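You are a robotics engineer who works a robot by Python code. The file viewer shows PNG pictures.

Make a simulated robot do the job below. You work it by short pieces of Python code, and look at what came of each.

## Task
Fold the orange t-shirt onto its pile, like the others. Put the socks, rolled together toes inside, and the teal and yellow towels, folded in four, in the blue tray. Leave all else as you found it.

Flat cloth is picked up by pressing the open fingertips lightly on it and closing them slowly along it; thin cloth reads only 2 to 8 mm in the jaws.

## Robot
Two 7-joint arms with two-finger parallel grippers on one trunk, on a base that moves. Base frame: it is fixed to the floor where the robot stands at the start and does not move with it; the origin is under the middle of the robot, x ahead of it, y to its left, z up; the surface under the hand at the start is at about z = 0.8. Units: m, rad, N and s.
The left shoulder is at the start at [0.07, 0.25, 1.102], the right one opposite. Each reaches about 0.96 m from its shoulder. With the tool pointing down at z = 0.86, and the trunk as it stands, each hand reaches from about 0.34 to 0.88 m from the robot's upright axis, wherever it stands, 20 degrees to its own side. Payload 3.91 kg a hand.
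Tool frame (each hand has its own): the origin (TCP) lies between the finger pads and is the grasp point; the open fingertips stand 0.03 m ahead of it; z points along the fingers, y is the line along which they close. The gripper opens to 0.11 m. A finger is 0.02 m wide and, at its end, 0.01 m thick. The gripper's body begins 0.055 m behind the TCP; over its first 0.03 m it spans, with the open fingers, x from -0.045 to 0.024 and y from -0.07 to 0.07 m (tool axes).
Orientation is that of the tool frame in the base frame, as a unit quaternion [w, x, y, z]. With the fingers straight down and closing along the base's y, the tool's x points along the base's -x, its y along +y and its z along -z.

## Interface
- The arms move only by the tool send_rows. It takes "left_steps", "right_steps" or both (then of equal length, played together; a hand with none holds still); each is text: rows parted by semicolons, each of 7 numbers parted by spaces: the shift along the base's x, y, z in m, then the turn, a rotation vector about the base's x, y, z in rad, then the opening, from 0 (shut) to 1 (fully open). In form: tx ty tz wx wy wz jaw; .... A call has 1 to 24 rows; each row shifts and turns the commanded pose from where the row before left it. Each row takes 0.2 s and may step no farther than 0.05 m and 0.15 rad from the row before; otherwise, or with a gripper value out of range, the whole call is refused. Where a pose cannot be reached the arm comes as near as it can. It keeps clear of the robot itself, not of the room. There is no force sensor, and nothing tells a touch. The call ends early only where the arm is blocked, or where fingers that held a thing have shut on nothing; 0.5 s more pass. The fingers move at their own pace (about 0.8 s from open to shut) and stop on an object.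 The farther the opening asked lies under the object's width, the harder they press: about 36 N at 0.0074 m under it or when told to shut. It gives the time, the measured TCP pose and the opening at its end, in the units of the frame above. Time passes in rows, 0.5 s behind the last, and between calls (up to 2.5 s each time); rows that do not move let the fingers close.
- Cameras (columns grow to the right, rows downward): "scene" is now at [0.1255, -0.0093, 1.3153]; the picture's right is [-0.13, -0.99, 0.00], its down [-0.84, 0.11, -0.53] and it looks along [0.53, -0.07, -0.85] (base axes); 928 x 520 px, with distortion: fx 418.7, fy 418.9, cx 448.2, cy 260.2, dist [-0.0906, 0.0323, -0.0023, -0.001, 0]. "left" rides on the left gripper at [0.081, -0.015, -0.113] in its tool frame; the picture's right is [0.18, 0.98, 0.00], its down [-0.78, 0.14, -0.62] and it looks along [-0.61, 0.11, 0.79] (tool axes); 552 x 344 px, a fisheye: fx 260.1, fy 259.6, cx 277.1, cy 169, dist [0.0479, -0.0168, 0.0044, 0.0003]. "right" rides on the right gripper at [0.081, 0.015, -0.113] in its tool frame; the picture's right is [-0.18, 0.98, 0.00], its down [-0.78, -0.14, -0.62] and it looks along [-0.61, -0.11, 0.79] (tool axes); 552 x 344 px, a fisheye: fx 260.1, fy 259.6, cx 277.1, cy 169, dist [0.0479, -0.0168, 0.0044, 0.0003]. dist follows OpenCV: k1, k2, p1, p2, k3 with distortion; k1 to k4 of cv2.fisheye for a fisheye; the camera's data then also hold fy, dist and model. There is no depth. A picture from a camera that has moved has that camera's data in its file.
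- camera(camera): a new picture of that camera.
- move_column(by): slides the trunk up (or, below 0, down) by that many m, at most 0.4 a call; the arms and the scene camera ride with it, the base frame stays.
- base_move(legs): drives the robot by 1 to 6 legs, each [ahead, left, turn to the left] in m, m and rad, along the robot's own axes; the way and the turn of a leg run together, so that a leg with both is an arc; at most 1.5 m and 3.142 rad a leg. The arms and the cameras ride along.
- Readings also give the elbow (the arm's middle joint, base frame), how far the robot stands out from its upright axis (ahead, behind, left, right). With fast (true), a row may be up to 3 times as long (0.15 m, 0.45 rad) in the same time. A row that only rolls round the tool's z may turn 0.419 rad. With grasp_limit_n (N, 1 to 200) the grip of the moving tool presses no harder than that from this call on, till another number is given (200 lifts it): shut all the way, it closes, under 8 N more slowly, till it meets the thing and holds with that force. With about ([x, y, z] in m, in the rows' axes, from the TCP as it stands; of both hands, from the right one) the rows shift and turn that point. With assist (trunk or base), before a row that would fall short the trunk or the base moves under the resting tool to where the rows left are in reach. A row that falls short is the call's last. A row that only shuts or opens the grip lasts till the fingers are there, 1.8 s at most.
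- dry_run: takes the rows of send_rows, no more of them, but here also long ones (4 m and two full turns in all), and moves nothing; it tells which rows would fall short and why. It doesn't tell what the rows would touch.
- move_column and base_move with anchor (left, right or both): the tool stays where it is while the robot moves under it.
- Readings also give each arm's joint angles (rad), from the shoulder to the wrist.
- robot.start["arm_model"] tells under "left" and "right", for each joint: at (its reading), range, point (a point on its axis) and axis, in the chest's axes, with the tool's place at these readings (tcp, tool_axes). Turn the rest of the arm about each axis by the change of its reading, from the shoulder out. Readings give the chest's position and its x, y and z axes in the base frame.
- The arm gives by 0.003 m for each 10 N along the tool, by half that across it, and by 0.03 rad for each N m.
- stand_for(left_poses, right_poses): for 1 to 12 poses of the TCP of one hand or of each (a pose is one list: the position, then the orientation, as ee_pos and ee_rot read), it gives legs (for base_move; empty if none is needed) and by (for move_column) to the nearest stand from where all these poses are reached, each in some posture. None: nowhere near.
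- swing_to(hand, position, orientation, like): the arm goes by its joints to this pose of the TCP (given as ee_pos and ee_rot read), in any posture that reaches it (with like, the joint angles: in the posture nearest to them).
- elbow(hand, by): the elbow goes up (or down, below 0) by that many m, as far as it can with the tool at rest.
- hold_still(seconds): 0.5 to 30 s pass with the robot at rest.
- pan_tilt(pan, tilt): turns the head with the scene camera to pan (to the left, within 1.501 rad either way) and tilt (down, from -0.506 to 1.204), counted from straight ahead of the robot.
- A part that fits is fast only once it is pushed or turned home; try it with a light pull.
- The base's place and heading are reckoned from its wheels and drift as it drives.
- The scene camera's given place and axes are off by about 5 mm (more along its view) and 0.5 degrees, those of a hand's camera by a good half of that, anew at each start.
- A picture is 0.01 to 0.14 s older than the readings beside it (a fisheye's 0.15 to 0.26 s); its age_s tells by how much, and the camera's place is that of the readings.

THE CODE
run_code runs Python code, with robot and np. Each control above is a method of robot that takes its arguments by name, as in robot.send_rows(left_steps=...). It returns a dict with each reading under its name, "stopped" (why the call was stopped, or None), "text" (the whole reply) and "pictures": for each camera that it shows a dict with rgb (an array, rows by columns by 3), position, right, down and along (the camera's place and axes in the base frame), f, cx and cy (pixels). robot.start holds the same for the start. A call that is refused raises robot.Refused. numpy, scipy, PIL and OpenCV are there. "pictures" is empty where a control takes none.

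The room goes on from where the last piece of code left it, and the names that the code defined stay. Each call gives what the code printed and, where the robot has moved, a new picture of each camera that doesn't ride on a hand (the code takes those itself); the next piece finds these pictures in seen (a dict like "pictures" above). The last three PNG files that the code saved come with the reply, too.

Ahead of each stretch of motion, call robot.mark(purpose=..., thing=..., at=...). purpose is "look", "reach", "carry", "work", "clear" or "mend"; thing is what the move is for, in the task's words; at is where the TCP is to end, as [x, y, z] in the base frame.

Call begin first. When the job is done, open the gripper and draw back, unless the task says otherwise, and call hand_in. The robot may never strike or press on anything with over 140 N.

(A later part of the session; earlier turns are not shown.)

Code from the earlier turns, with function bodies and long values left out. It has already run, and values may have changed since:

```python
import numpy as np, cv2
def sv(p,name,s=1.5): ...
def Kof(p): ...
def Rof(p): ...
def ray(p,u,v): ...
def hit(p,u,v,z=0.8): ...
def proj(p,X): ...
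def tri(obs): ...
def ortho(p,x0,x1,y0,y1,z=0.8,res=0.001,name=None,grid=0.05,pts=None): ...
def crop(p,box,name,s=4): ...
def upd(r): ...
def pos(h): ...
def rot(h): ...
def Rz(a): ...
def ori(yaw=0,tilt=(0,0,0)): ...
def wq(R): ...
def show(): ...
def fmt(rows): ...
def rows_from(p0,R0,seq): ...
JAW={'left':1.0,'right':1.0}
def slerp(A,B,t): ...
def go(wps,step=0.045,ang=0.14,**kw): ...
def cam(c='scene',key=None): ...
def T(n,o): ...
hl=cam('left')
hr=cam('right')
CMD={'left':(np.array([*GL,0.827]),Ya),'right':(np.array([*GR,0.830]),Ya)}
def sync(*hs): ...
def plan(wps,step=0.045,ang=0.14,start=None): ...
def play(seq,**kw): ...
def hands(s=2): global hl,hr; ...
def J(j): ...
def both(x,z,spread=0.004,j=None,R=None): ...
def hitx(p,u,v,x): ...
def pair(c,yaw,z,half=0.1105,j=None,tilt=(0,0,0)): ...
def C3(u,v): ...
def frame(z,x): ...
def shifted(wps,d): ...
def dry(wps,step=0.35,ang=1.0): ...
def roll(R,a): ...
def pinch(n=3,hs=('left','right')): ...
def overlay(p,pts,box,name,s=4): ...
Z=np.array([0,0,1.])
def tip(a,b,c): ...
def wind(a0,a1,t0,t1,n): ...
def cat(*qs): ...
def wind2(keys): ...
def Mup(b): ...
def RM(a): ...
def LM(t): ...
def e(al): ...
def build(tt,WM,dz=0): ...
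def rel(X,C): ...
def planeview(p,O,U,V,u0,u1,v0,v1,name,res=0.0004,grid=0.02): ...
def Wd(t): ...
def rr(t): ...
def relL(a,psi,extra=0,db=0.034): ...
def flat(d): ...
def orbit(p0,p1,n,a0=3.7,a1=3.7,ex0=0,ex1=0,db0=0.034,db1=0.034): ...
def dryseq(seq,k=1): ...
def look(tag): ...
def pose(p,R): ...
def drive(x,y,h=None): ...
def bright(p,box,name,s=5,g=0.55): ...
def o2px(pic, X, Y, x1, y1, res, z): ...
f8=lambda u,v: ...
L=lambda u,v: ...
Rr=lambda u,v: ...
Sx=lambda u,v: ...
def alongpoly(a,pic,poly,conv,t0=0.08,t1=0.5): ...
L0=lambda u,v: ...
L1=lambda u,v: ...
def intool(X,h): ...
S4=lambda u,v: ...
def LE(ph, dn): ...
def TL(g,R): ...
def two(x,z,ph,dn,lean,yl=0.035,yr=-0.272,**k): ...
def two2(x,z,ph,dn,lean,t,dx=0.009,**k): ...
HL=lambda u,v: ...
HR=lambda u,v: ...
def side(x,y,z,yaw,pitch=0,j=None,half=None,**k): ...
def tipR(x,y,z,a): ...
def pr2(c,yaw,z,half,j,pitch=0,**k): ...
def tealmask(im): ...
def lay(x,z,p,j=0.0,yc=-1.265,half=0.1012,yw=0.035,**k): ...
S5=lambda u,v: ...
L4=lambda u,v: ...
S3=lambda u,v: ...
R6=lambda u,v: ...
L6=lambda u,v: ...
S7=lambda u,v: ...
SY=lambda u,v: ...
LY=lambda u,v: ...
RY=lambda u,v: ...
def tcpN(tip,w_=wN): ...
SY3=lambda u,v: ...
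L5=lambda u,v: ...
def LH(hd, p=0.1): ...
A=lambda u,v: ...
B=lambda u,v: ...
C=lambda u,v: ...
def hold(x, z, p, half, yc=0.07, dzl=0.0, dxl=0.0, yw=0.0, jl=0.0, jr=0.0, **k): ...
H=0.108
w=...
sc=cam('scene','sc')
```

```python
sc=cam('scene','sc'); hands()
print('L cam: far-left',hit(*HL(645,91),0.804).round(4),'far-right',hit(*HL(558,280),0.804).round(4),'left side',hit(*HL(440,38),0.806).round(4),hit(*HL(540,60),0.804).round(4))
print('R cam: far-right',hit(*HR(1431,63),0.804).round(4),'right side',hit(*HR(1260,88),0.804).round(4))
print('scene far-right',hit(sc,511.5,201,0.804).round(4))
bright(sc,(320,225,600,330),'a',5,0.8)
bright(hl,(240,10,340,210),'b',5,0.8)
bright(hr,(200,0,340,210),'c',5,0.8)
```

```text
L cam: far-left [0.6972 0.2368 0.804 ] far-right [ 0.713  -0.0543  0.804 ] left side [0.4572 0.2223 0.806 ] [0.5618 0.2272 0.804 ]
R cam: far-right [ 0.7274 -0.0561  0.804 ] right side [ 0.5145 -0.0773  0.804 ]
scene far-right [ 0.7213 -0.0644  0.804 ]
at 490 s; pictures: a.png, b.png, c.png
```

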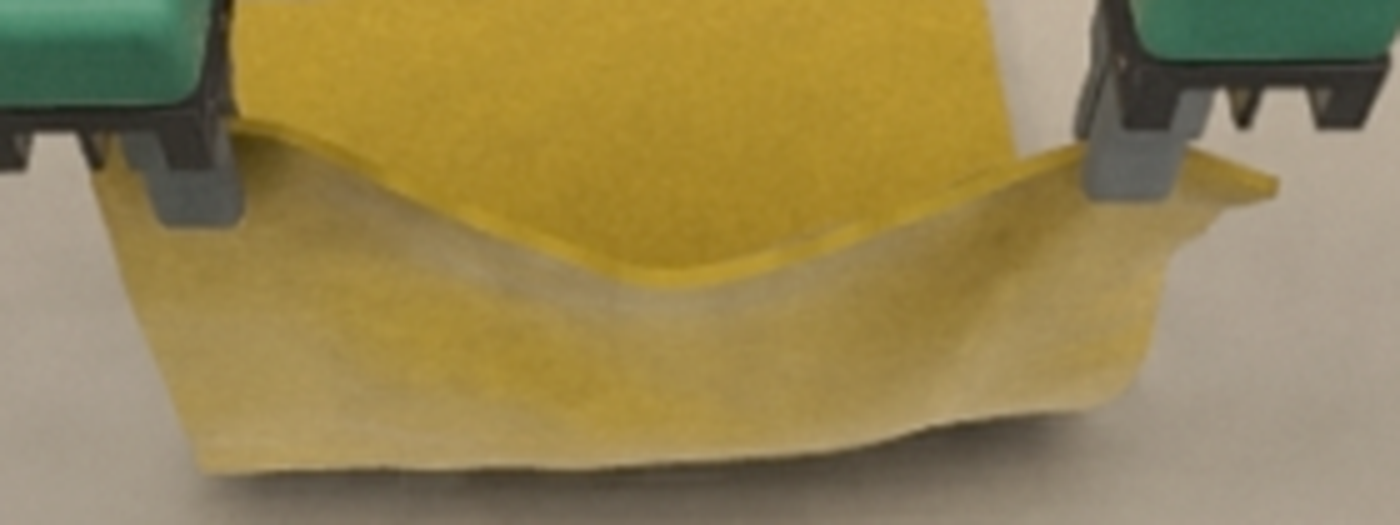

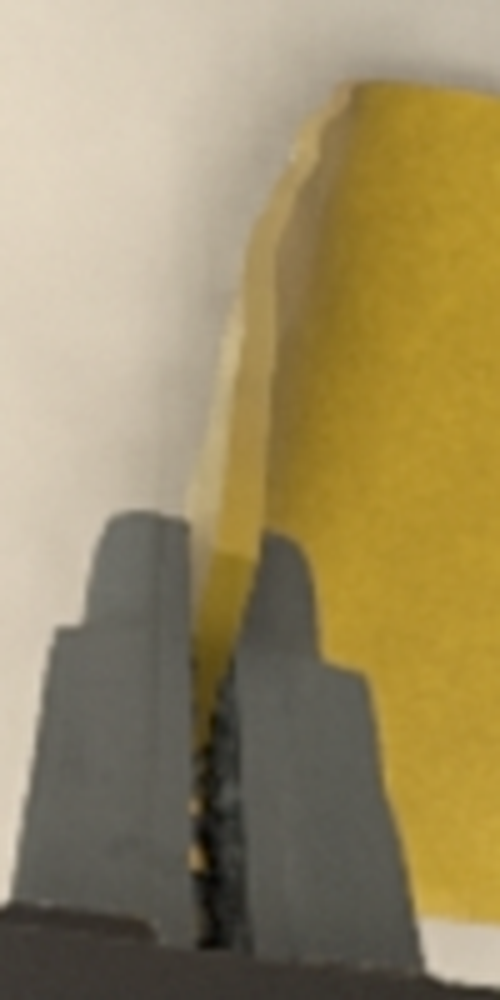

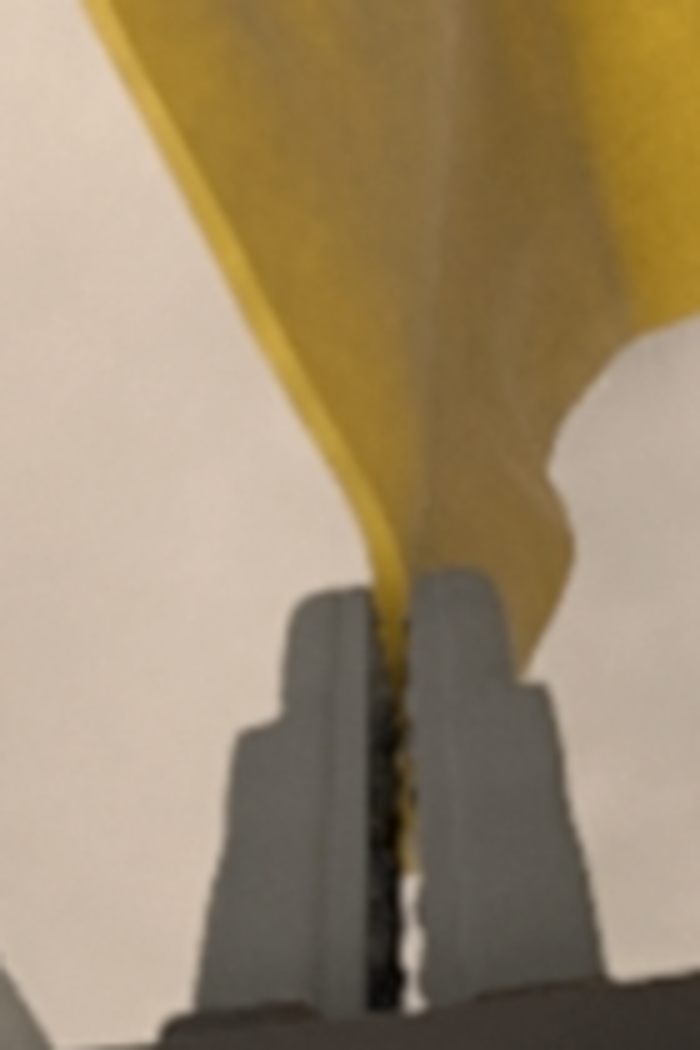

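```python
A=lambda u,v:(sc,320+u/5,225+v/5)
for nm,q,x in [('Lhem',(238,126),0.425),('Ltip',(200,226),0.4135),('Lside',(92,175),0.425),('Rhem',(1083,148),0.425),('Rhem2',(1190,150),0.425),('Rtip',(1130,201),0.4135),('N',(1278,185),0.425)]:
    print(nm,hitx(*A(*q),x).round(4))
B=lambda u,v:(hl,240+u/5,10+v/5)
d=ray(*B(235,552)); print([intool(hl['position']+t*d,'left') for t in (0.10,0.115,0.13,0.145)])
def fold(x,z,lean,yc,yw,half=0.1135,dl=0.0,dr=0.0,zl=0.0,j=0.0,**k):
    R=Rz(yw)*ori(-np.pi/2,(0,lean,0)); v=np.array([-np.sin(yw),np.cos(yw),0]); f=np.array([np.cos(yw),np.sin(yw),0]); zz=R.as_matrix()[:,2]
    c=np.array([x,yc,z])-0.03*zz
    return dict({'left':(c+half*v-dl*f+zl*Z,R,j),'right':(c-half*v-dr*f+0.004*Z,R,j)},**k)
w=[fold(0.51,1.025,0.2,0.076,0.03,0.112,0.004,0,-0.016),fold(0.60,0.972,0.35,0.083,0.055,0.1135,0.014,0.002,-0.012),fold(0.668,0.90,0.45,0.088,0.07,0.1135,0.022,0.006,-0.007),fold(0.703,0.845,0.47,0.091,0.07,0.1135,0.028,0.012,-0.002),fold(0.71,0.82,0.47,0.092,0.07,0.1135,0.030,0.014,0)]
dry(w)
```

```text
Lhem [0.425  0.1605 1.0667]
Ltip [0.4135 0.1726 1.0416]
Lside [0.425  0.1988 1.0462]
Rhem [ 0.425  -0.0352  1.0551]
Rhem2 [ 0.425  -0.0608  1.0539]
Rtip [ 0.4135 -0.0458  1.0499]
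N [ 0.425  -0.086   1.0381]
[array([ 0.0359, -0.0025, -0.0242]), array([ 0.0293, -0.0007, -0.0109]), array([0.0226, 0.0011, 0.0024]), array([0.0159, 0.0029, 0.0157])]
5 rows: every row is in reach
at 490 s; pictures: scene
```

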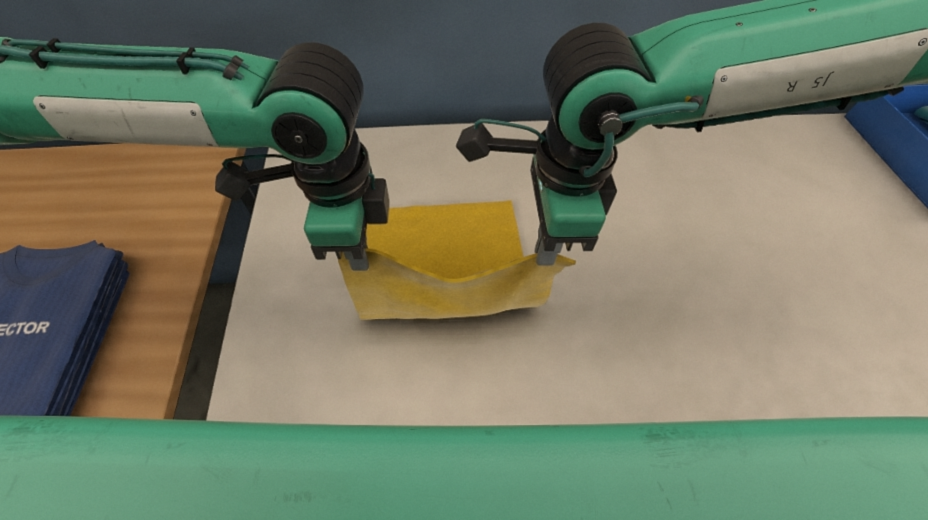

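```python
w=[fold(0.51,1.025,0.2,0.078,0.03,0.110,0.004,0,-0.016),fold(0.60,0.972,0.35,0.087,0.055,0.1115,0.014,0.001,-0.012),fold(0.668,0.90,0.45,0.093,0.065,0.112,0.022,0.003,-0.007),fold(0.703,0.845,0.47,0.096,0.065,0.112,0.026,0.005,-0.002),fold(0.711,0.819,0.47,0.097,0.065,0.112,0.027,0.006,0)]
robot.mark(purpose='work',thing='yellow towel',at=[float(v) for v in w[-1]['left'][0]])
go(w,step=0.03)
show(); sc=cam('scene','sc'); hands()
ortho(sc,0.40,0.85,-0.15,0.32,z=0.806,res=0.0005,name='o')
```

```text
left rows 16 at [0.6909 0.2065 0.8465] err [ 0.0006 -0.0014  0.0008] rot err 0.005 open 0.0029
right rows 16 at [ 0.7251 -0.0169  0.8487] err [-0.0007 -0.0026 -0.001 ] rot err 0.007 open 0.003
left [0.6909 0.2065 0.8465] z [-0.452 -0.029 -0.892] y [ 0.89   0.053 -0.453] open 0.0029 q [1.304, 0.267, -1.719, 0.873, 1.803, -1.602, -0.915] elb [0.48, 0.405, 1.142]
right [ 0.7251 -0.0169  0.8487] z [-0.447 -0.027 -0.894] y [ 0.892  0.058 -0.447] open 0.003 q [1.333, -0.019, -1.902, 0.459, -1.201, 1.639, -1.182] elb [0.487, -0.1552, 1.1481]
base [0.0306, 0.0704, -0.006] chest [0.0378, 0.0716, 1.2479] t 494.5 stopped None
at 495 s; pictures: scene, hands.png, o.png
```

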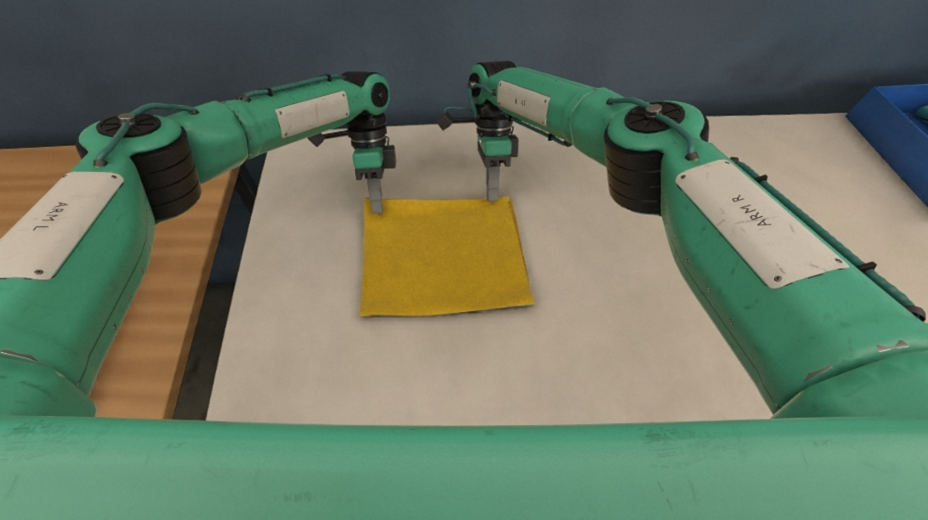

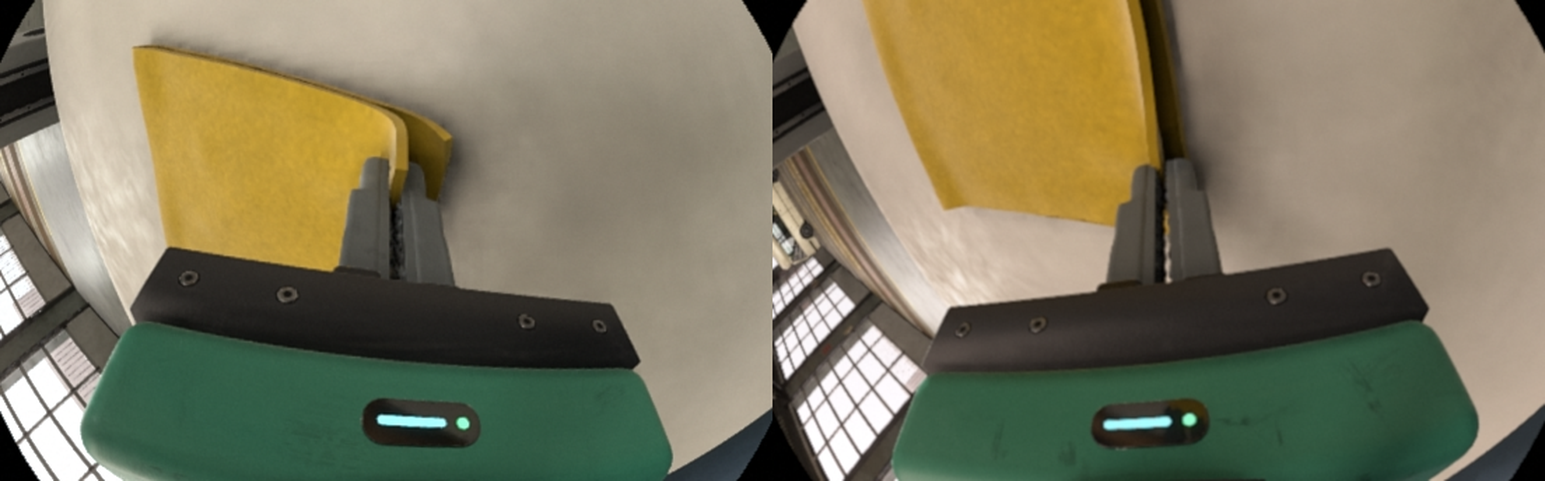

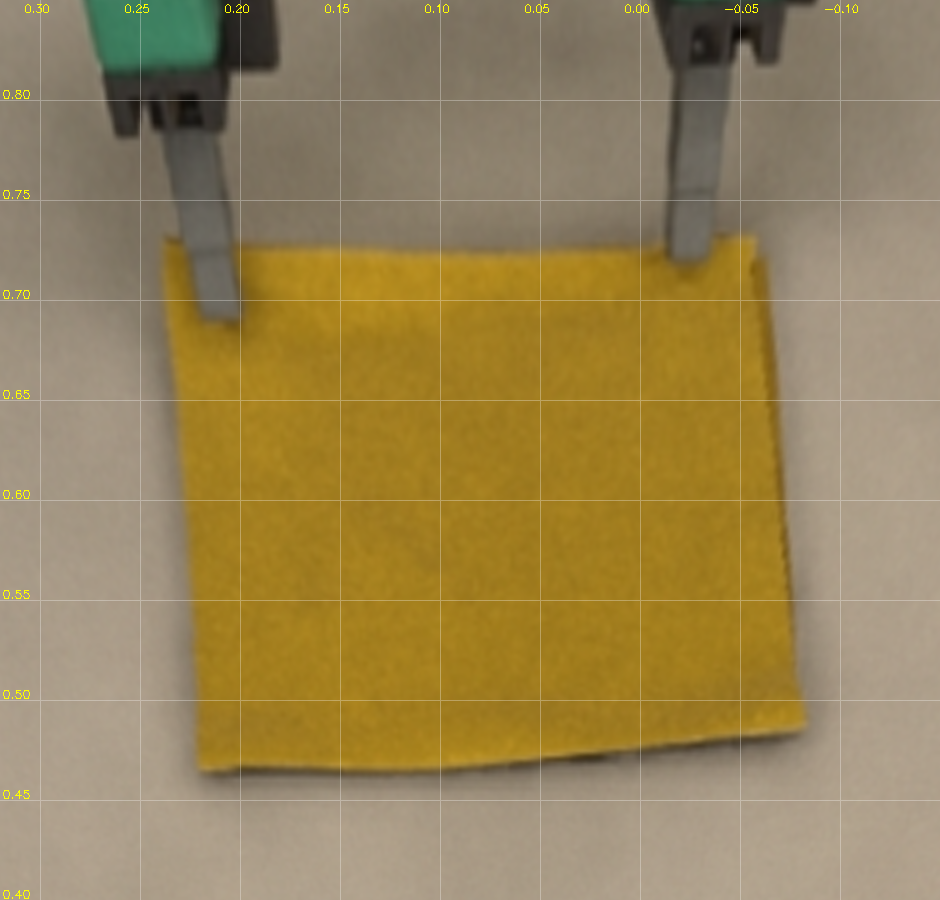

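```python
def pair(c,yaw,z,half,j,lean=0.0,**k):
    # pair axis: right hand lies toward heading yaw from the centre
    d=np.array([np.cos(yaw),np.sin(yaw),0]); R=Rz(yaw+np.pi/2)*ori(-np.pi/2,(0,lean,0)); cc=np.array([*c,z])
    return dict({'left':(cc-half*d,R,j),'right':(cc+half*d+0.004*Z,R,j)},**k)
print((pair((0,0),0.3,0,0.1,0)['left'][1]*pr2((0,0),0.3,0,0.1,0)['left'][1].inv()).magnitude())
L0,RL0=CMD['left']; R0_,RR0=CMD['right']; zz=RL0.as_matrix()[:,2]
rel=[{'left':(L0+0.001*Z,RL0,0.13),'right':(R0_+0.001*Z,RR0,0.13),'n':2}]
up=[{'left':(L0-0.042*zz+np.array([0.006,0,0]),RL0,0.16),'right':(R0_-0.036*zz,RR0,0.16),'step':0.02}]
sw=[pair((0.685,0.095),-1.15,0.915,0.108,0.3,0.25),pair((0.635,0.09),-0.55,0.92,0.102,0.45,0.08),pair((0.592,0.087),0.065,0.895,0.093,0.55)]
dry(rel+up+sw+[pair((0.592,0.087),0.065,0.8365,0.093,0.55)])
```

```text
1.1102230246251565e-16
9 rows: every row is in reach
at 495 s; pictures: scene
```

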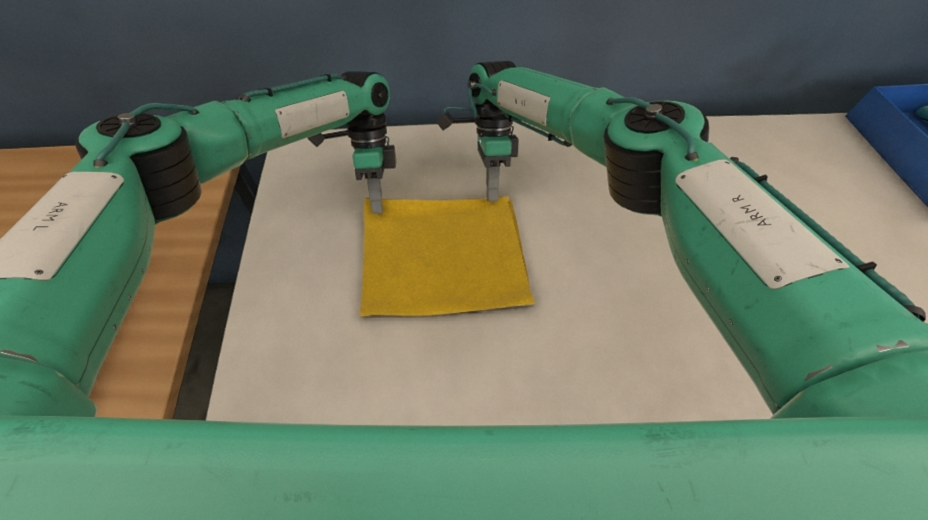

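```python
robot.mark(purpose='clear',thing='yellow towel',at=[float(v) for v in up[0]['left'][0]])
go(rel+up)
sc0=cam('scene','sc0')
ortho(sc0,0.40,0.80,-0.15,0.32,z=0.806,res=0.0005,name='o0')
robot.mark(purpose='reach',thing='yellow towel',at=[float(v) for v in sw[-1]['left'][0]])
go(sw,step=0.035)
show(); sc=cam('scene','sc'); hands()
ortho(sc,0.40,0.80,-0.15,0.32,z=0.806,res=0.0005,name='o')
```

```text
left rows 5 at [0.716  0.2072 0.8836] err [ 0.0007 -0.0019  0.0004] rot err 0.006 open 0.0176
right rows 5 at [ 0.7435 -0.0159  0.88  ] err [ 0.0014 -0.0027 -0.0018] rot err 0.002 open 0.0171
left rows 13 at [0.4991 0.0789 0.8957] err [-0.0001 -0.0021  0.0007] rot err 0.004 open 0.0616
right rows 13 at [0.6855 0.0893 0.8983] err [ 0.0007 -0.0037 -0.0007] rot err 0.004 open 0.0602
left [0.4991 0.0789 0.8957] z [-0.002  0.002 -1.   ] y [-0.068  0.998  0.002] open 0.0616 q [1.381, 0.354, -1.791, 1.876, 1.306, -1.36, 1.646] elb [0.4781, 0.4391, 1.172]
right [0.6855 0.0893 0.8983] z [ 0.    -0.002 -1.   ] y [-0.062  0.998 -0.002] open 0.0602 q [1.503, 0.115, -1.904, 1.197, -1.513, 1.227, -2.124] elb [0.498, -0.209, 1.2149]
base [0.0306, 0.0704, -0.006] chest [0.0371, 0.0718, 1.2479] t 500.6 stopped None
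at 501 s; pictures: scene, o0.png, hands.png, o.png
```

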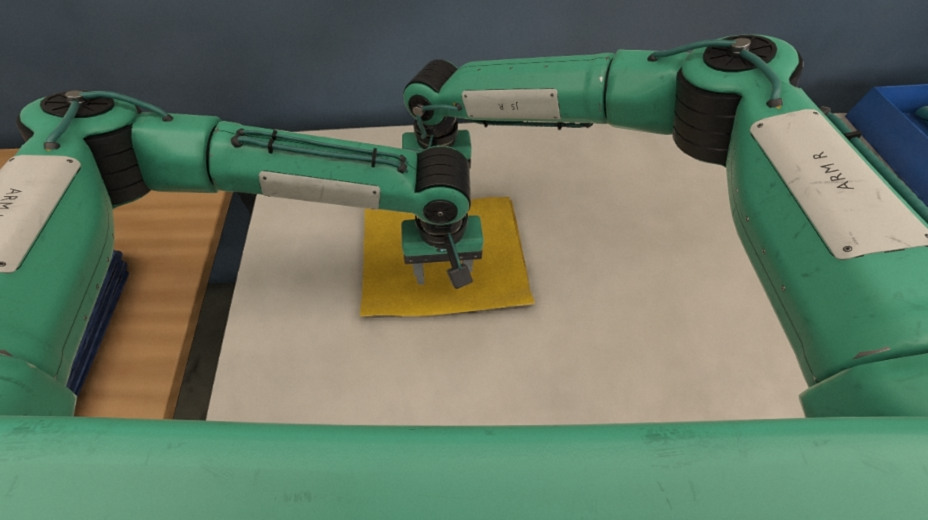

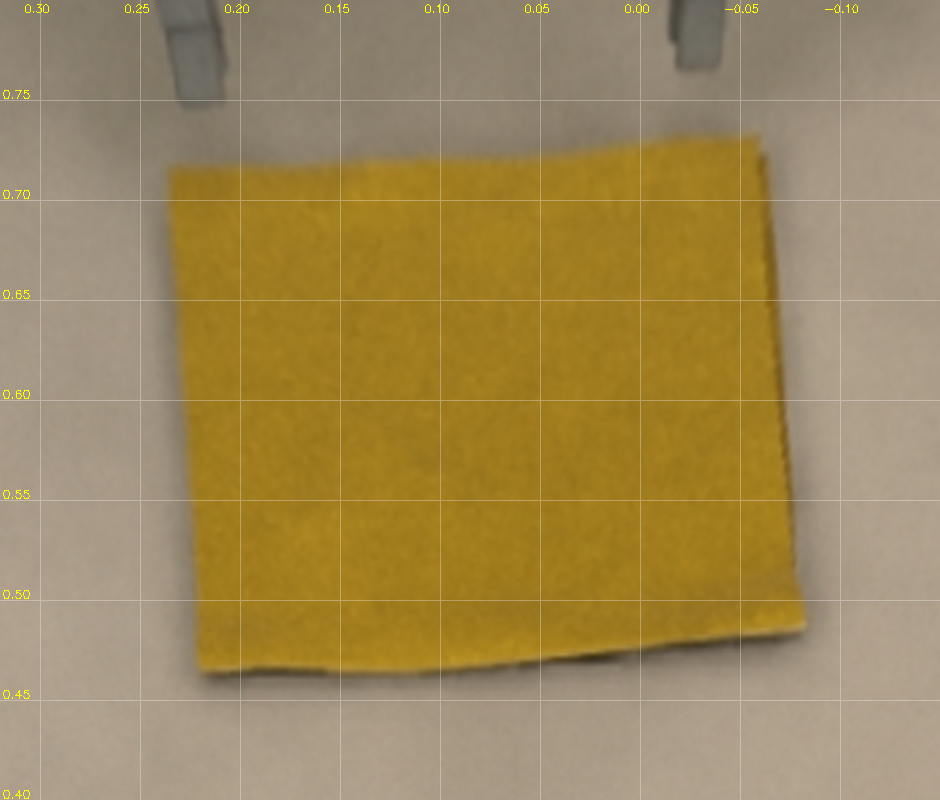

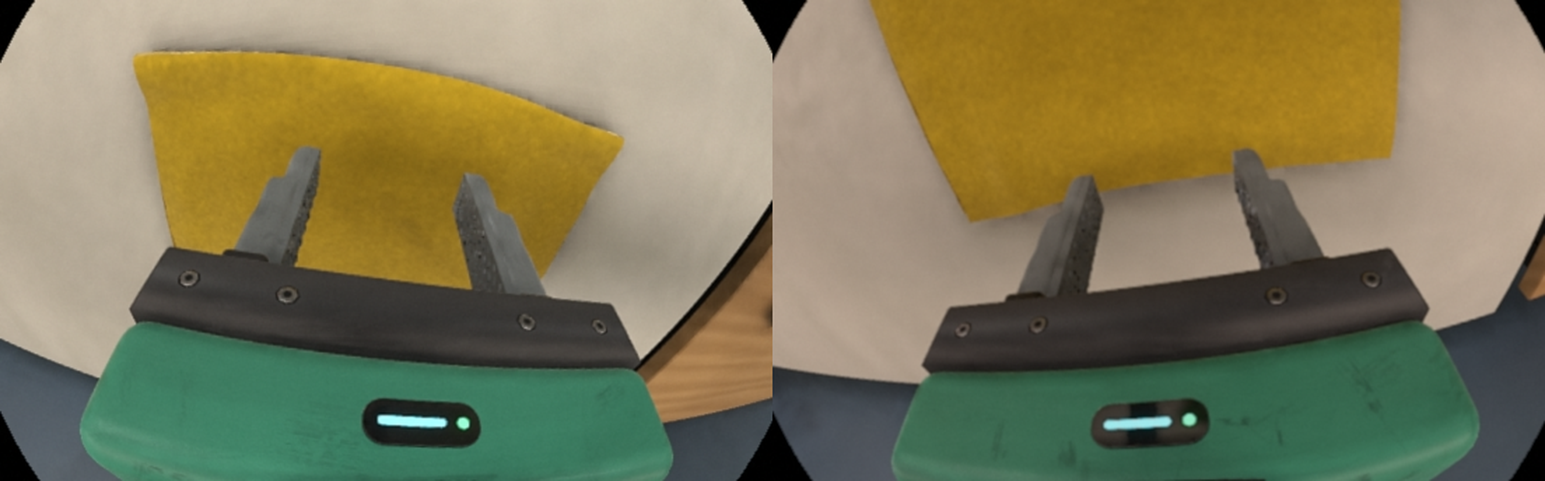

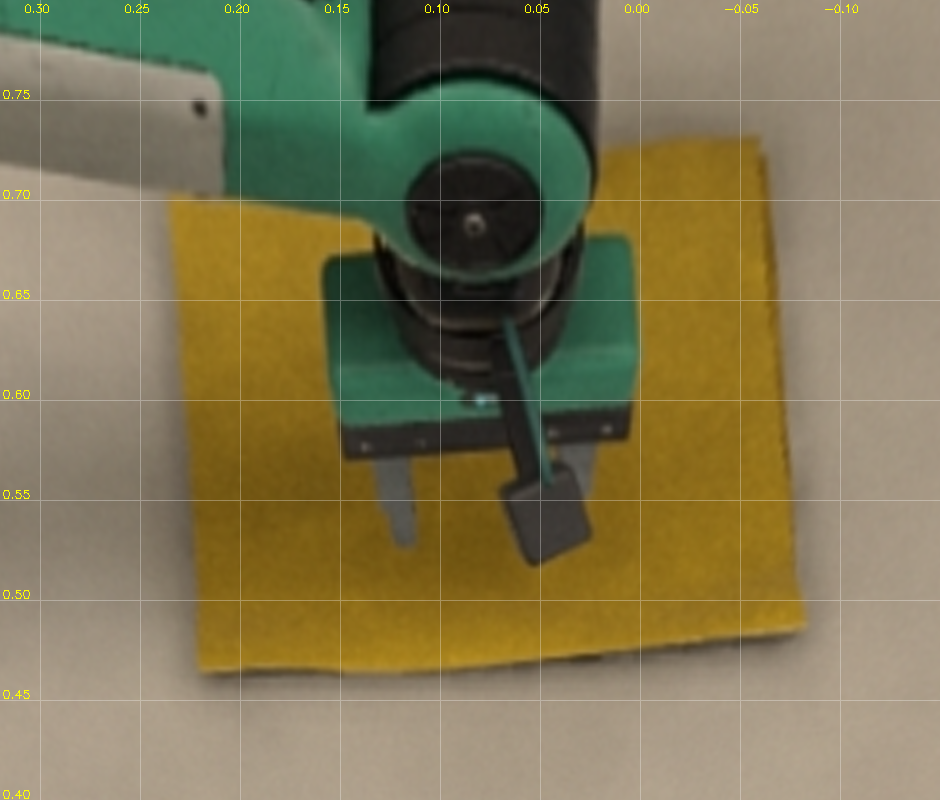

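```python
z=0.807
a=hit(*HL(150,130),z);b=hit(*HL(588,193),z); print('L sides',a.round(4),b.round(4),'mid',((a+b)/2).round(4),intool((a+b)/2,'left'))
print('L crease',hit(*HL(400,66),0.815).round(4))
a=hit(*HR(970,221),z);b=hit(*HR(1392,155),z); print('R corners',a.round(4),b.round(4),'mid',((a+b)/2).round(4),intool((a+b)/2,'right'))
a=hit(*HR(925,125),z);b=hit(*HR(1398,60),z); print('R sides',a.round(4),b.round(4),'mid',((a+b)/2).round(4),intool((a+b)/2,'right'))
print('R hem',hit(*HR(1170,179),z).round(4))
for h,H_,pts in (('left',HL,[(319,149),(467,174)]),('right',HR,[(1093,176),(1236,151)])):
    t=[]
    for q in pts:
        p,u,v=H_(*q); X=hit(p,u,v,pos(h)[2]-0.03); t.append(intool(X,h))
    print(h,t)
```

```text
L sides [ 0.5243 -0.0749  0.807 ] [0.5009 0.2235 0.807 ] mid [0.5126 0.0743 0.807 ] [-0.0133 -0.0057  0.0887]
L crease [0.4562 0.0742 0.815 ]
R corners [ 0.7305 -0.0602  0.807 ] [0.71   0.2457 0.807 ] mid [0.7202 0.0928 0.807 ] [-0.0349  0.0015  0.0913]
R sides [ 0.6512 -0.0627  0.807 ] [0.6441 0.2384 0.807 ] mid [0.6477 0.0879 0.807 ] [0.0379 0.0011 0.0913]
R hem [0.7162 0.0916 0.807 ]
left [array([ 0.0122, -0.0326,  0.03  ]), array([0.0117, 0.0333, 0.0301])]
right [array([ 0.0109, -0.0288,  0.0301]), array([0.0118, 0.0354, 0.0299])]
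at 501 s; pictures: none, as the robot has not moved
```

```python
Lp=np.array([0.492,0.0795]); Rp=np.array([0.685,0.096]); cY=(Lp+Rp)/2; hY=np.linalg.norm(Rp-Lp)/2; yY=np.arctan2(*(Rp-Lp)[::-1]); print(cY,hY,yY)
robot.mark(purpose='reach',thing='yellow towel',at=[0.492,0.0795,0.8365])
go([pair(cY,yY,0.85,hY,0.55,step=0.025),pair(cY,yY,0.8365,hY,0.55,n=2),pair(cY,yY,0.8365,hY,0.0,n=8),pair(cY,yY,0.8365,hY,0.0,n=1)])
show(); hands()
```

```text
[0.5885  0.08775] 0.09685201340189065 0.08528485132745106
left rows 13 at [0.4919 0.078  0.8386] err [-0.0001 -0.0015  0.0021] rot err 0.003 open 0.0106
right rows 13 at [0.6851 0.0935 0.8406] err [ 0.0001 -0.0025  0.0001] rot err 0.003 open 0.0115
left [0.4919 0.078  0.8386] z [-0.002 -0.002 -1.   ] y [-0.084  0.996 -0.002] open 0.0106 q [1.299, 0.335, -1.85, 1.82, 1.215, -1.288, 1.663] elb [0.472, 0.432, 1.1399]
right [0.6851 0.0935 0.8406] z [ 0.  0. -1.] y [-0.088  0.996  0.   ] open 0.0115 q [1.412, 0.073, -1.932, 1.103, -1.552, 1.166, -2.18] elb [0.494, -0.1921, 1.1779]
base [0.0307, 0.0704, -0.006] chest [0.0361, 0.0718, 1.2482] t 505.6 stopped None
at 506 s; pictures: scene, hands.png
```

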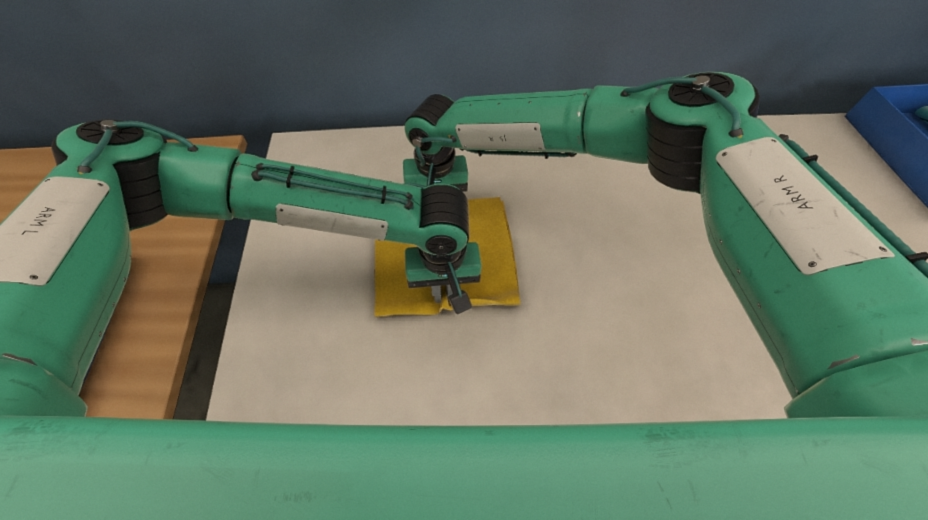

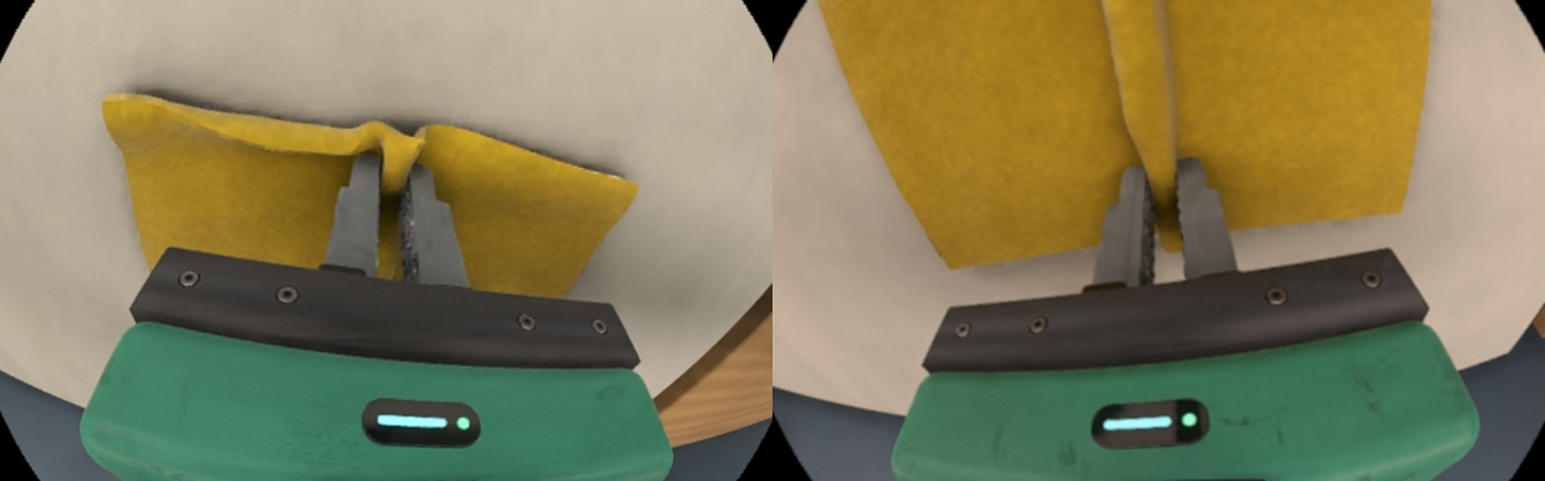

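```python
hY2=hY-0.0005
w=[pair(cY,yY,0.90,hY2,0.0,step=0.022),pair(cY,yY,0.985,hY2,0.0,step=0.03),pair((0.62,0.07),-0.35,1.04,hY2,0.0,-0.05),pair((0.68,0.035),-0.95,1.075,hY2,0.0,-0.25),pair((0.76,0.0),-np.pi/2+0.02,1.085,hY2,0.0,-0.5)]
dry(w)
robot.mark(purpose='work',thing='yellow towel',at=[float(v) for v in w[-1]['left'][0]])
go(w,step=0.035,ang=0.12)
show(); sc=cam('scene','sc'); hands()
bright(sc,(350,30,630,200),'a',4,0.8)
```

```text
9 rows: every row is in reach
left rows 22 at [0.7579 0.0917 1.0865] err [-0.0002 -0.0046  0.0015] rot err 0.010 open 0.0083
right rows 22 at [ 0.763  -0.0991  1.0879] err [ 0.0011 -0.0028 -0.0011] rot err 0.004 open 0.0098
left [0.7579 0.0917 1.0865] z [ 0.481  0.001 -0.877] y [0.877 0.011 0.481] open 0.0083 q [1.696, 0.302, -1.733, 1.454, 1.223, -1.271, -0.318] elb [0.489, 0.4191, 1.294]
right [ 0.763  -0.0991  1.0879] z [ 0.482  0.01  -0.876] y [0.876 0.015 0.482] open 0.0098 q [1.831, 0.571, -1.929, 1.58, -1.803, 1.08, -0.487] elb [0.4352, -0.3819, 1.3309]
base [0.0307, 0.0703, -0.006] chest [0.0376, 0.0706, 1.2483] t 510.5 stopped None
at 511 s; pictures: scene, hands.png, a.png
```

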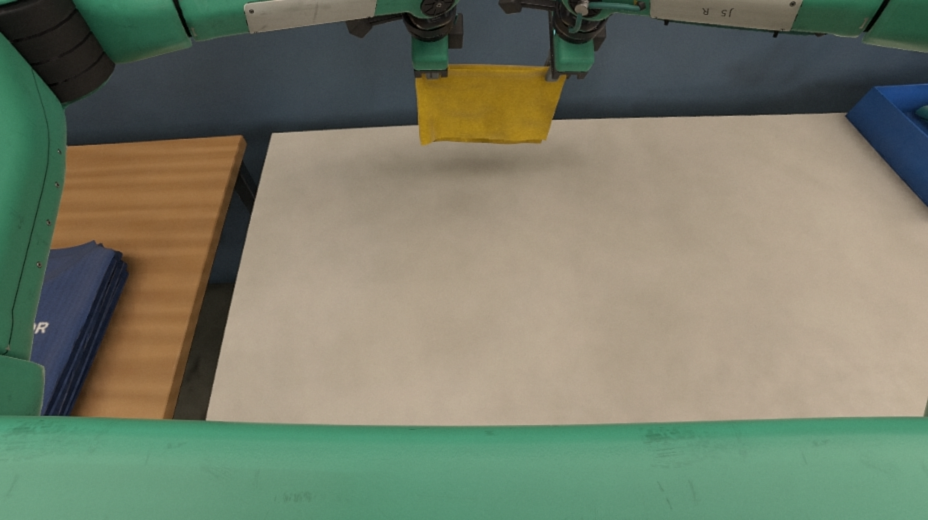

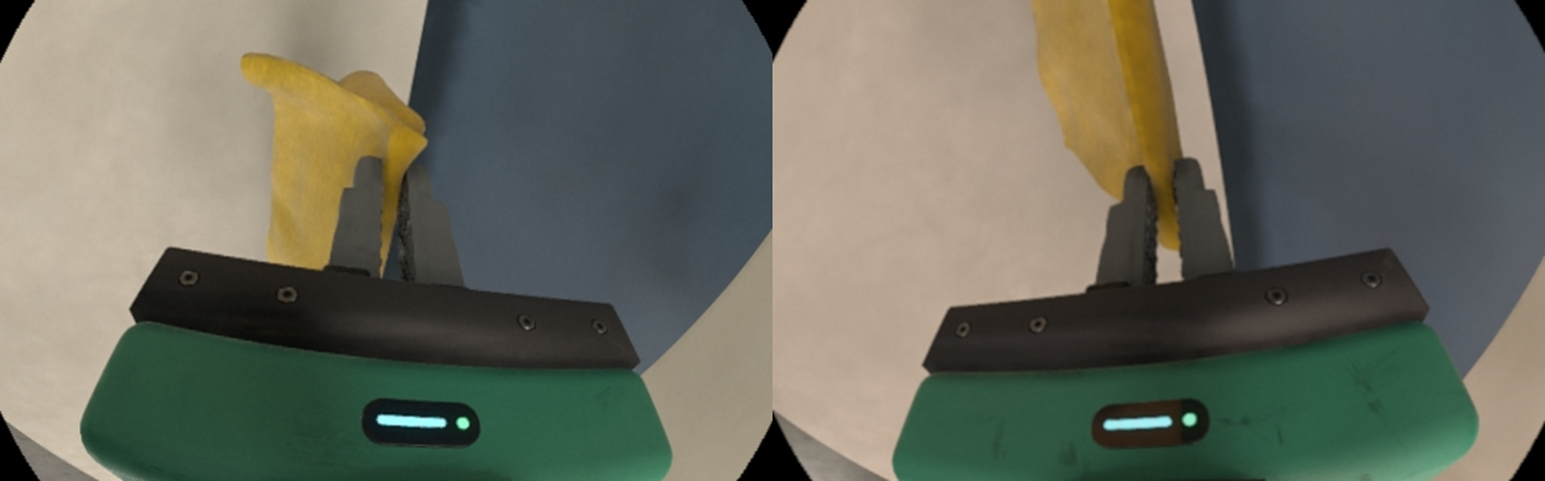

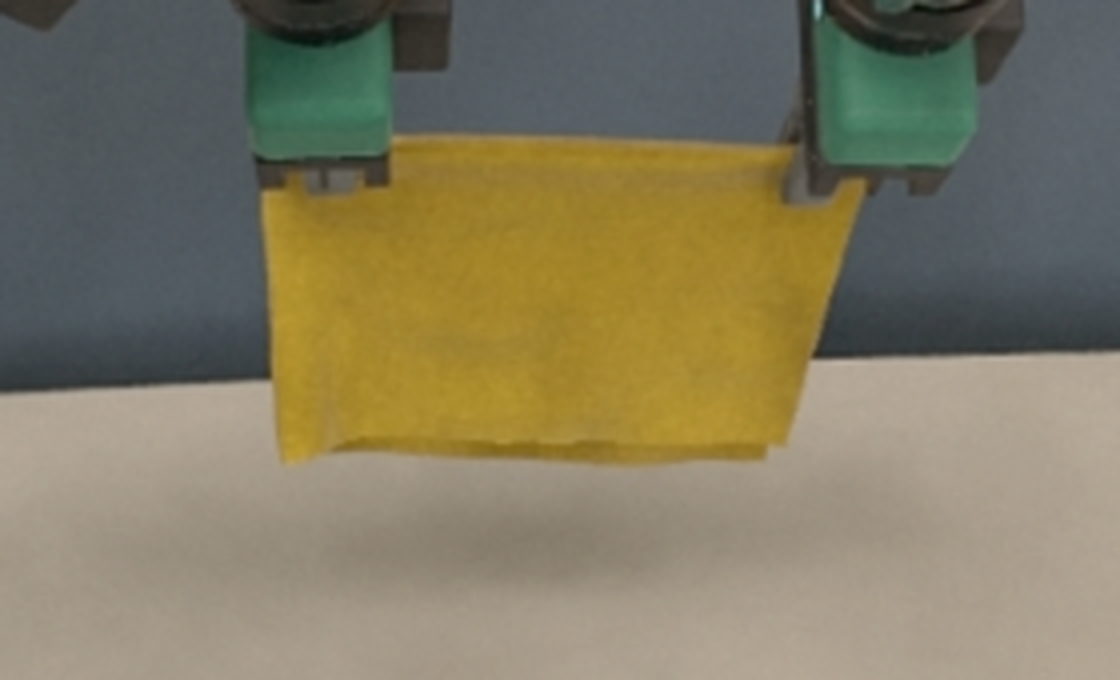

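```python
show(); print(CMD['left'][0],CMD['right'][0],JAW)
sc=cam('scene','sc'); hands()
bright(sc,(0,0,928,520),'s',1.3,0.9)
for q in [(421,145),(470,145),(541,145),(470,64)]:
    print(q,[hitx(sc,*q,x).round(3) for x in (0.76,0.78)])
```

```text
left [0.7579 0.0917 1.0865] z [ 0.481  0.001 -0.877] y [0.877 0.011 0.481] open 0.0083 q [1.696, 0.302, -1.733, 1.454, 1.223, -1.271, -0.318] elb [0.489, 0.4191, 1.294]
right [ 0.763  -0.0991  1.0879] z [ 0.482  0.01  -0.876] y [0.876 0.015 0.482] open 0.0098 q [1.831, 0.571, -1.929, 1.58, -1.803, 1.08, -0.487] elb [0.4352, -0.3819, 1.3309]
base [0.0307, 0.0703, -0.006] chest [0.0376, 0.0706, 1.2483] t 510.5 stopped None
[0.75807309 0.09633274 1.085     ] [ 0.76192691 -0.09633274  1.089     ] {'left': 0.0, 'right': 0.0}
(421, 145) [array([0.76 , 0.116, 0.92 ]), array([0.78 , 0.118, 0.902])]
(470, 145) [array([0.76 , 0.024, 0.92 ]), array([0.78 , 0.023, 0.901])]
(541, 145) [array([ 0.76, -0.11,  0.92]), array([ 0.78 , -0.116,  0.902])]
(470, 64) [array([0.76 , 0.031, 1.086]), array([0.78 , 0.03 , 1.073])]
at 513 s; pictures: hands.png, s.png
```

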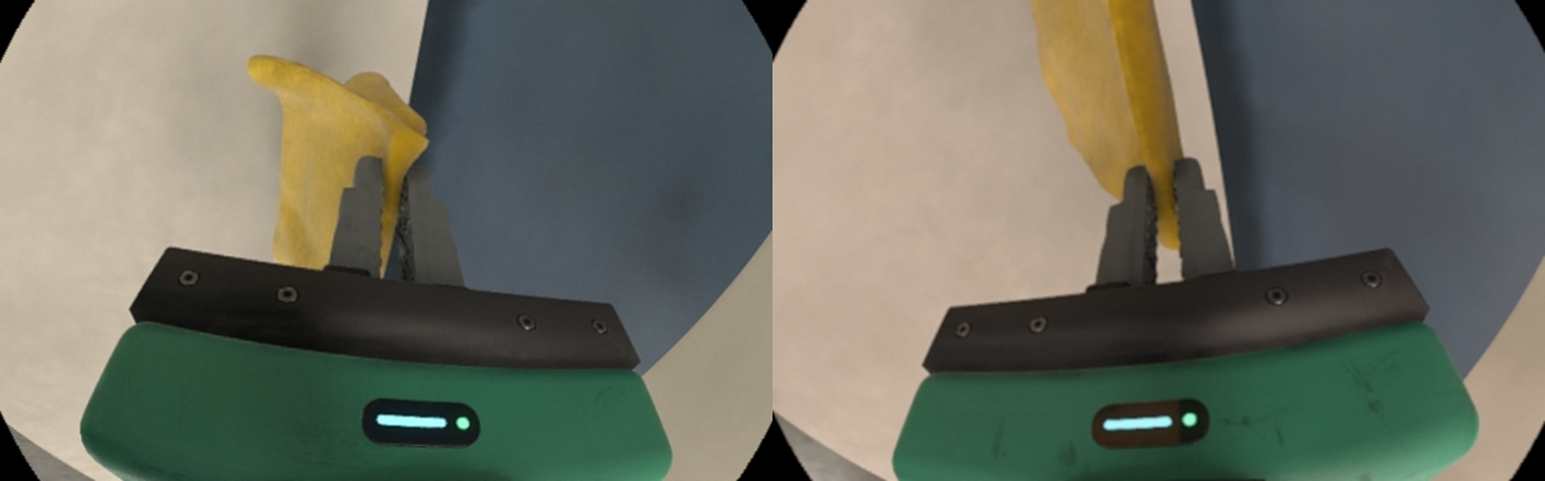

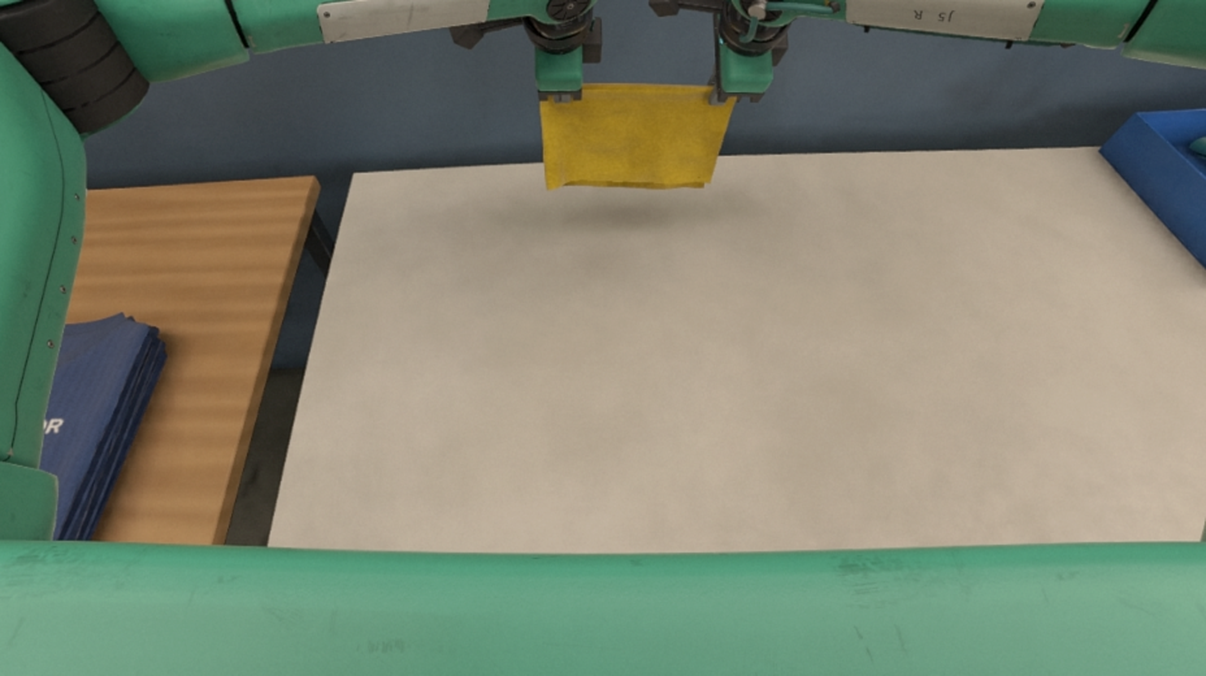

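```python
print('tray far-left top corner',hit(sc,875.4,86.2,0.886).round(3))
robot.mark(purpose='carry',thing='yellow towel',at=[0.73,-1.155,1.085])
drive(0.0,-1.175,0.002)
sc=cam('scene','sc'); hands()
ortho(sc,0.55,1.10,-1.55,-0.88,z=0.886,res=0.0007,name='o')
```

```text
tray far-left top corner [ 1.011 -0.97   0.886]
left [ 0.7398 -1.0938  1.086 ] z [ 0.483  0.019 -0.875] y [0.875 0.034 0.484] open 0.0083 q [1.696, 0.298, -1.735, 1.45, 1.222, -1.274, -0.318] elb [0.4622, -0.776, 1.2942]
right [ 0.749  -1.2841  1.0884] z [ 0.483  0.028 -0.875] y [0.875 0.035 0.484] open 0.0098 q [1.831, 0.572, -1.927, 1.581, -1.803, 1.077, -0.487] elb [0.4292, -1.577, 1.3309]
base [0.0085, -1.1313, 0.022] chest [0.0196, -1.1335, 1.2484] t 519.8 stopped None
at 520 s; pictures: scene, hands.png, o.png
```

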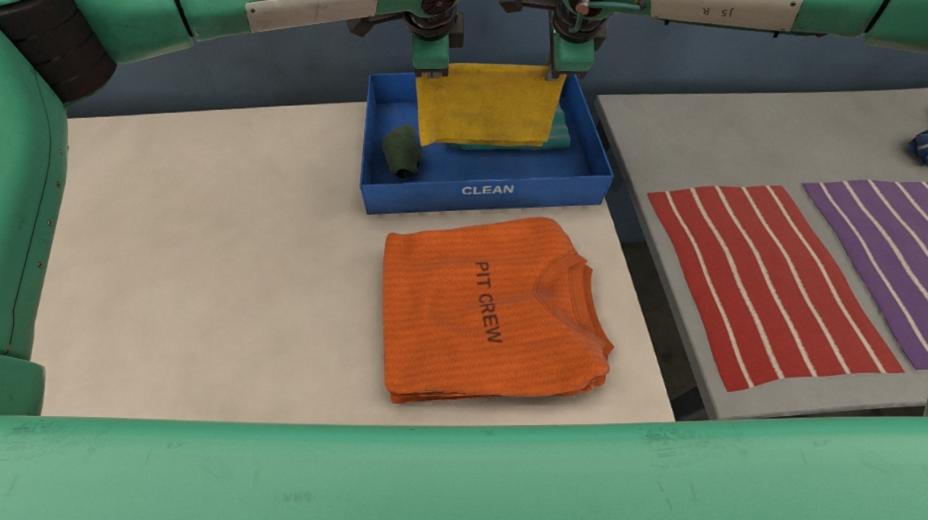

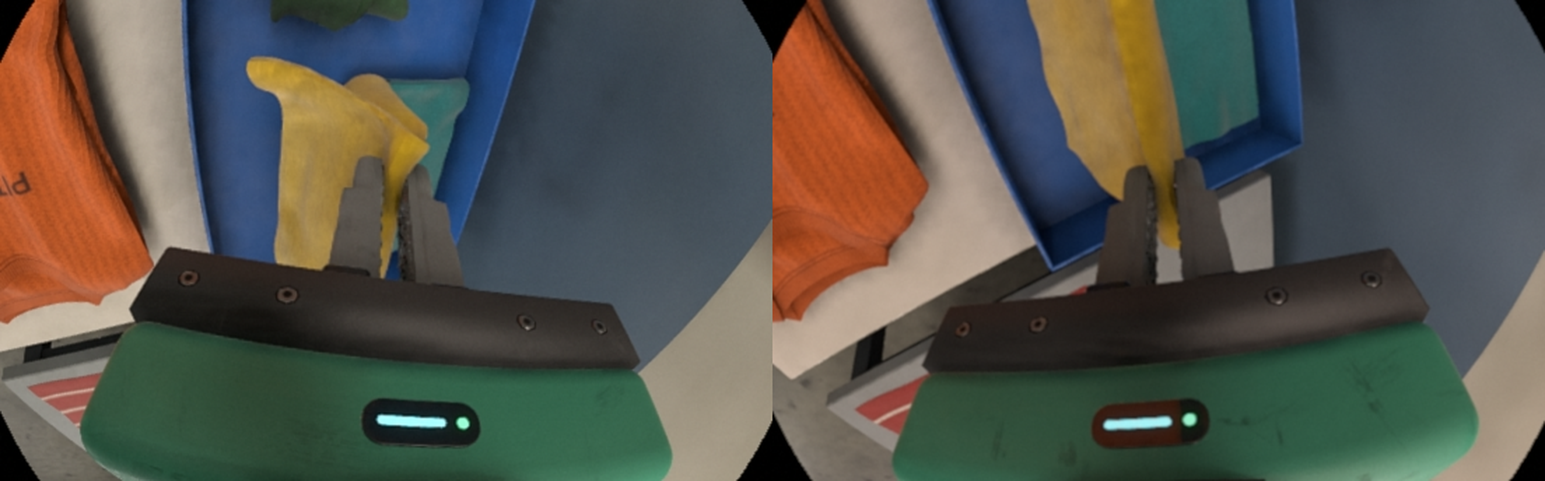

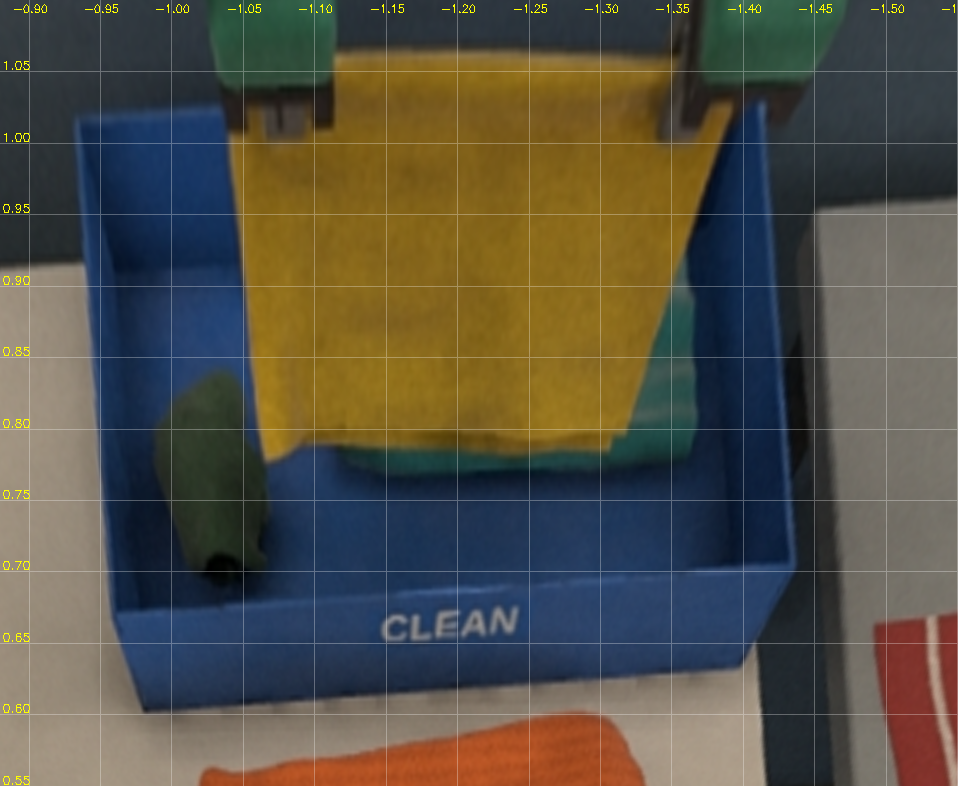

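```python
print('scene rim',[hit(sc,*q,0.886).round(3) for q in [(360.5,184),(490,179.5),(613,175.5)]])
print('scene base',[hit(sc,*q,0.80).round(3) for q in [(366.5,214),(602,204.5)]])
print('teal crease',[hit(sc,*q,0.806).round(3) for q in [(465,150),(520,150),(570,147)]])
print('socks right',hit(sc,422,158,0.83).round(3))
print('R rim',[hit(*HR(*q),0.886).round(3) for q in [(928,0),(975,125),(1053,270),(1302,146)]])
print('L rim',[hit(*HL(*q),0.886).round(3) for q in [(182,20),(187,120),(207,250)]])
T('near-right rim corner',[(sc,613,175.5),HR(1053,270)])
bright(sc,(340,50,640,230),'a',4,0.7)
```

```text
scene rim [array([ 0.672, -0.959,  0.886]), array([ 0.688, -1.2  ,  0.886]), array([ 0.705, -1.436,  0.886])]
scene base [array([ 0.67 , -0.957,  0.8  ]), array([ 0.705, -1.441,  0.8  ])]
teal crease [array([ 0.852, -1.156,  0.806]), array([ 0.855, -1.28 ,  0.806]), array([ 0.869, -1.396,  0.806])]
socks right [ 0.8   -1.064  0.83 ]
R rim [array([ 0.685, -1.16 ,  0.886]), array([ 0.69 , -1.267,  0.886]), array([ 0.707, -1.432,  0.886]), array([ 1.058, -1.406,  0.886])]
L rim [array([ 0.671, -1.049,  0.886]), array([ 0.674, -1.128,  0.886]), array([ 0.682, -1.265,  0.886])]
near-right rim corner [ 0.7074 -1.4363  0.8823] [0.0013 0.0013]
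at 520 s; pictures: a.png
```

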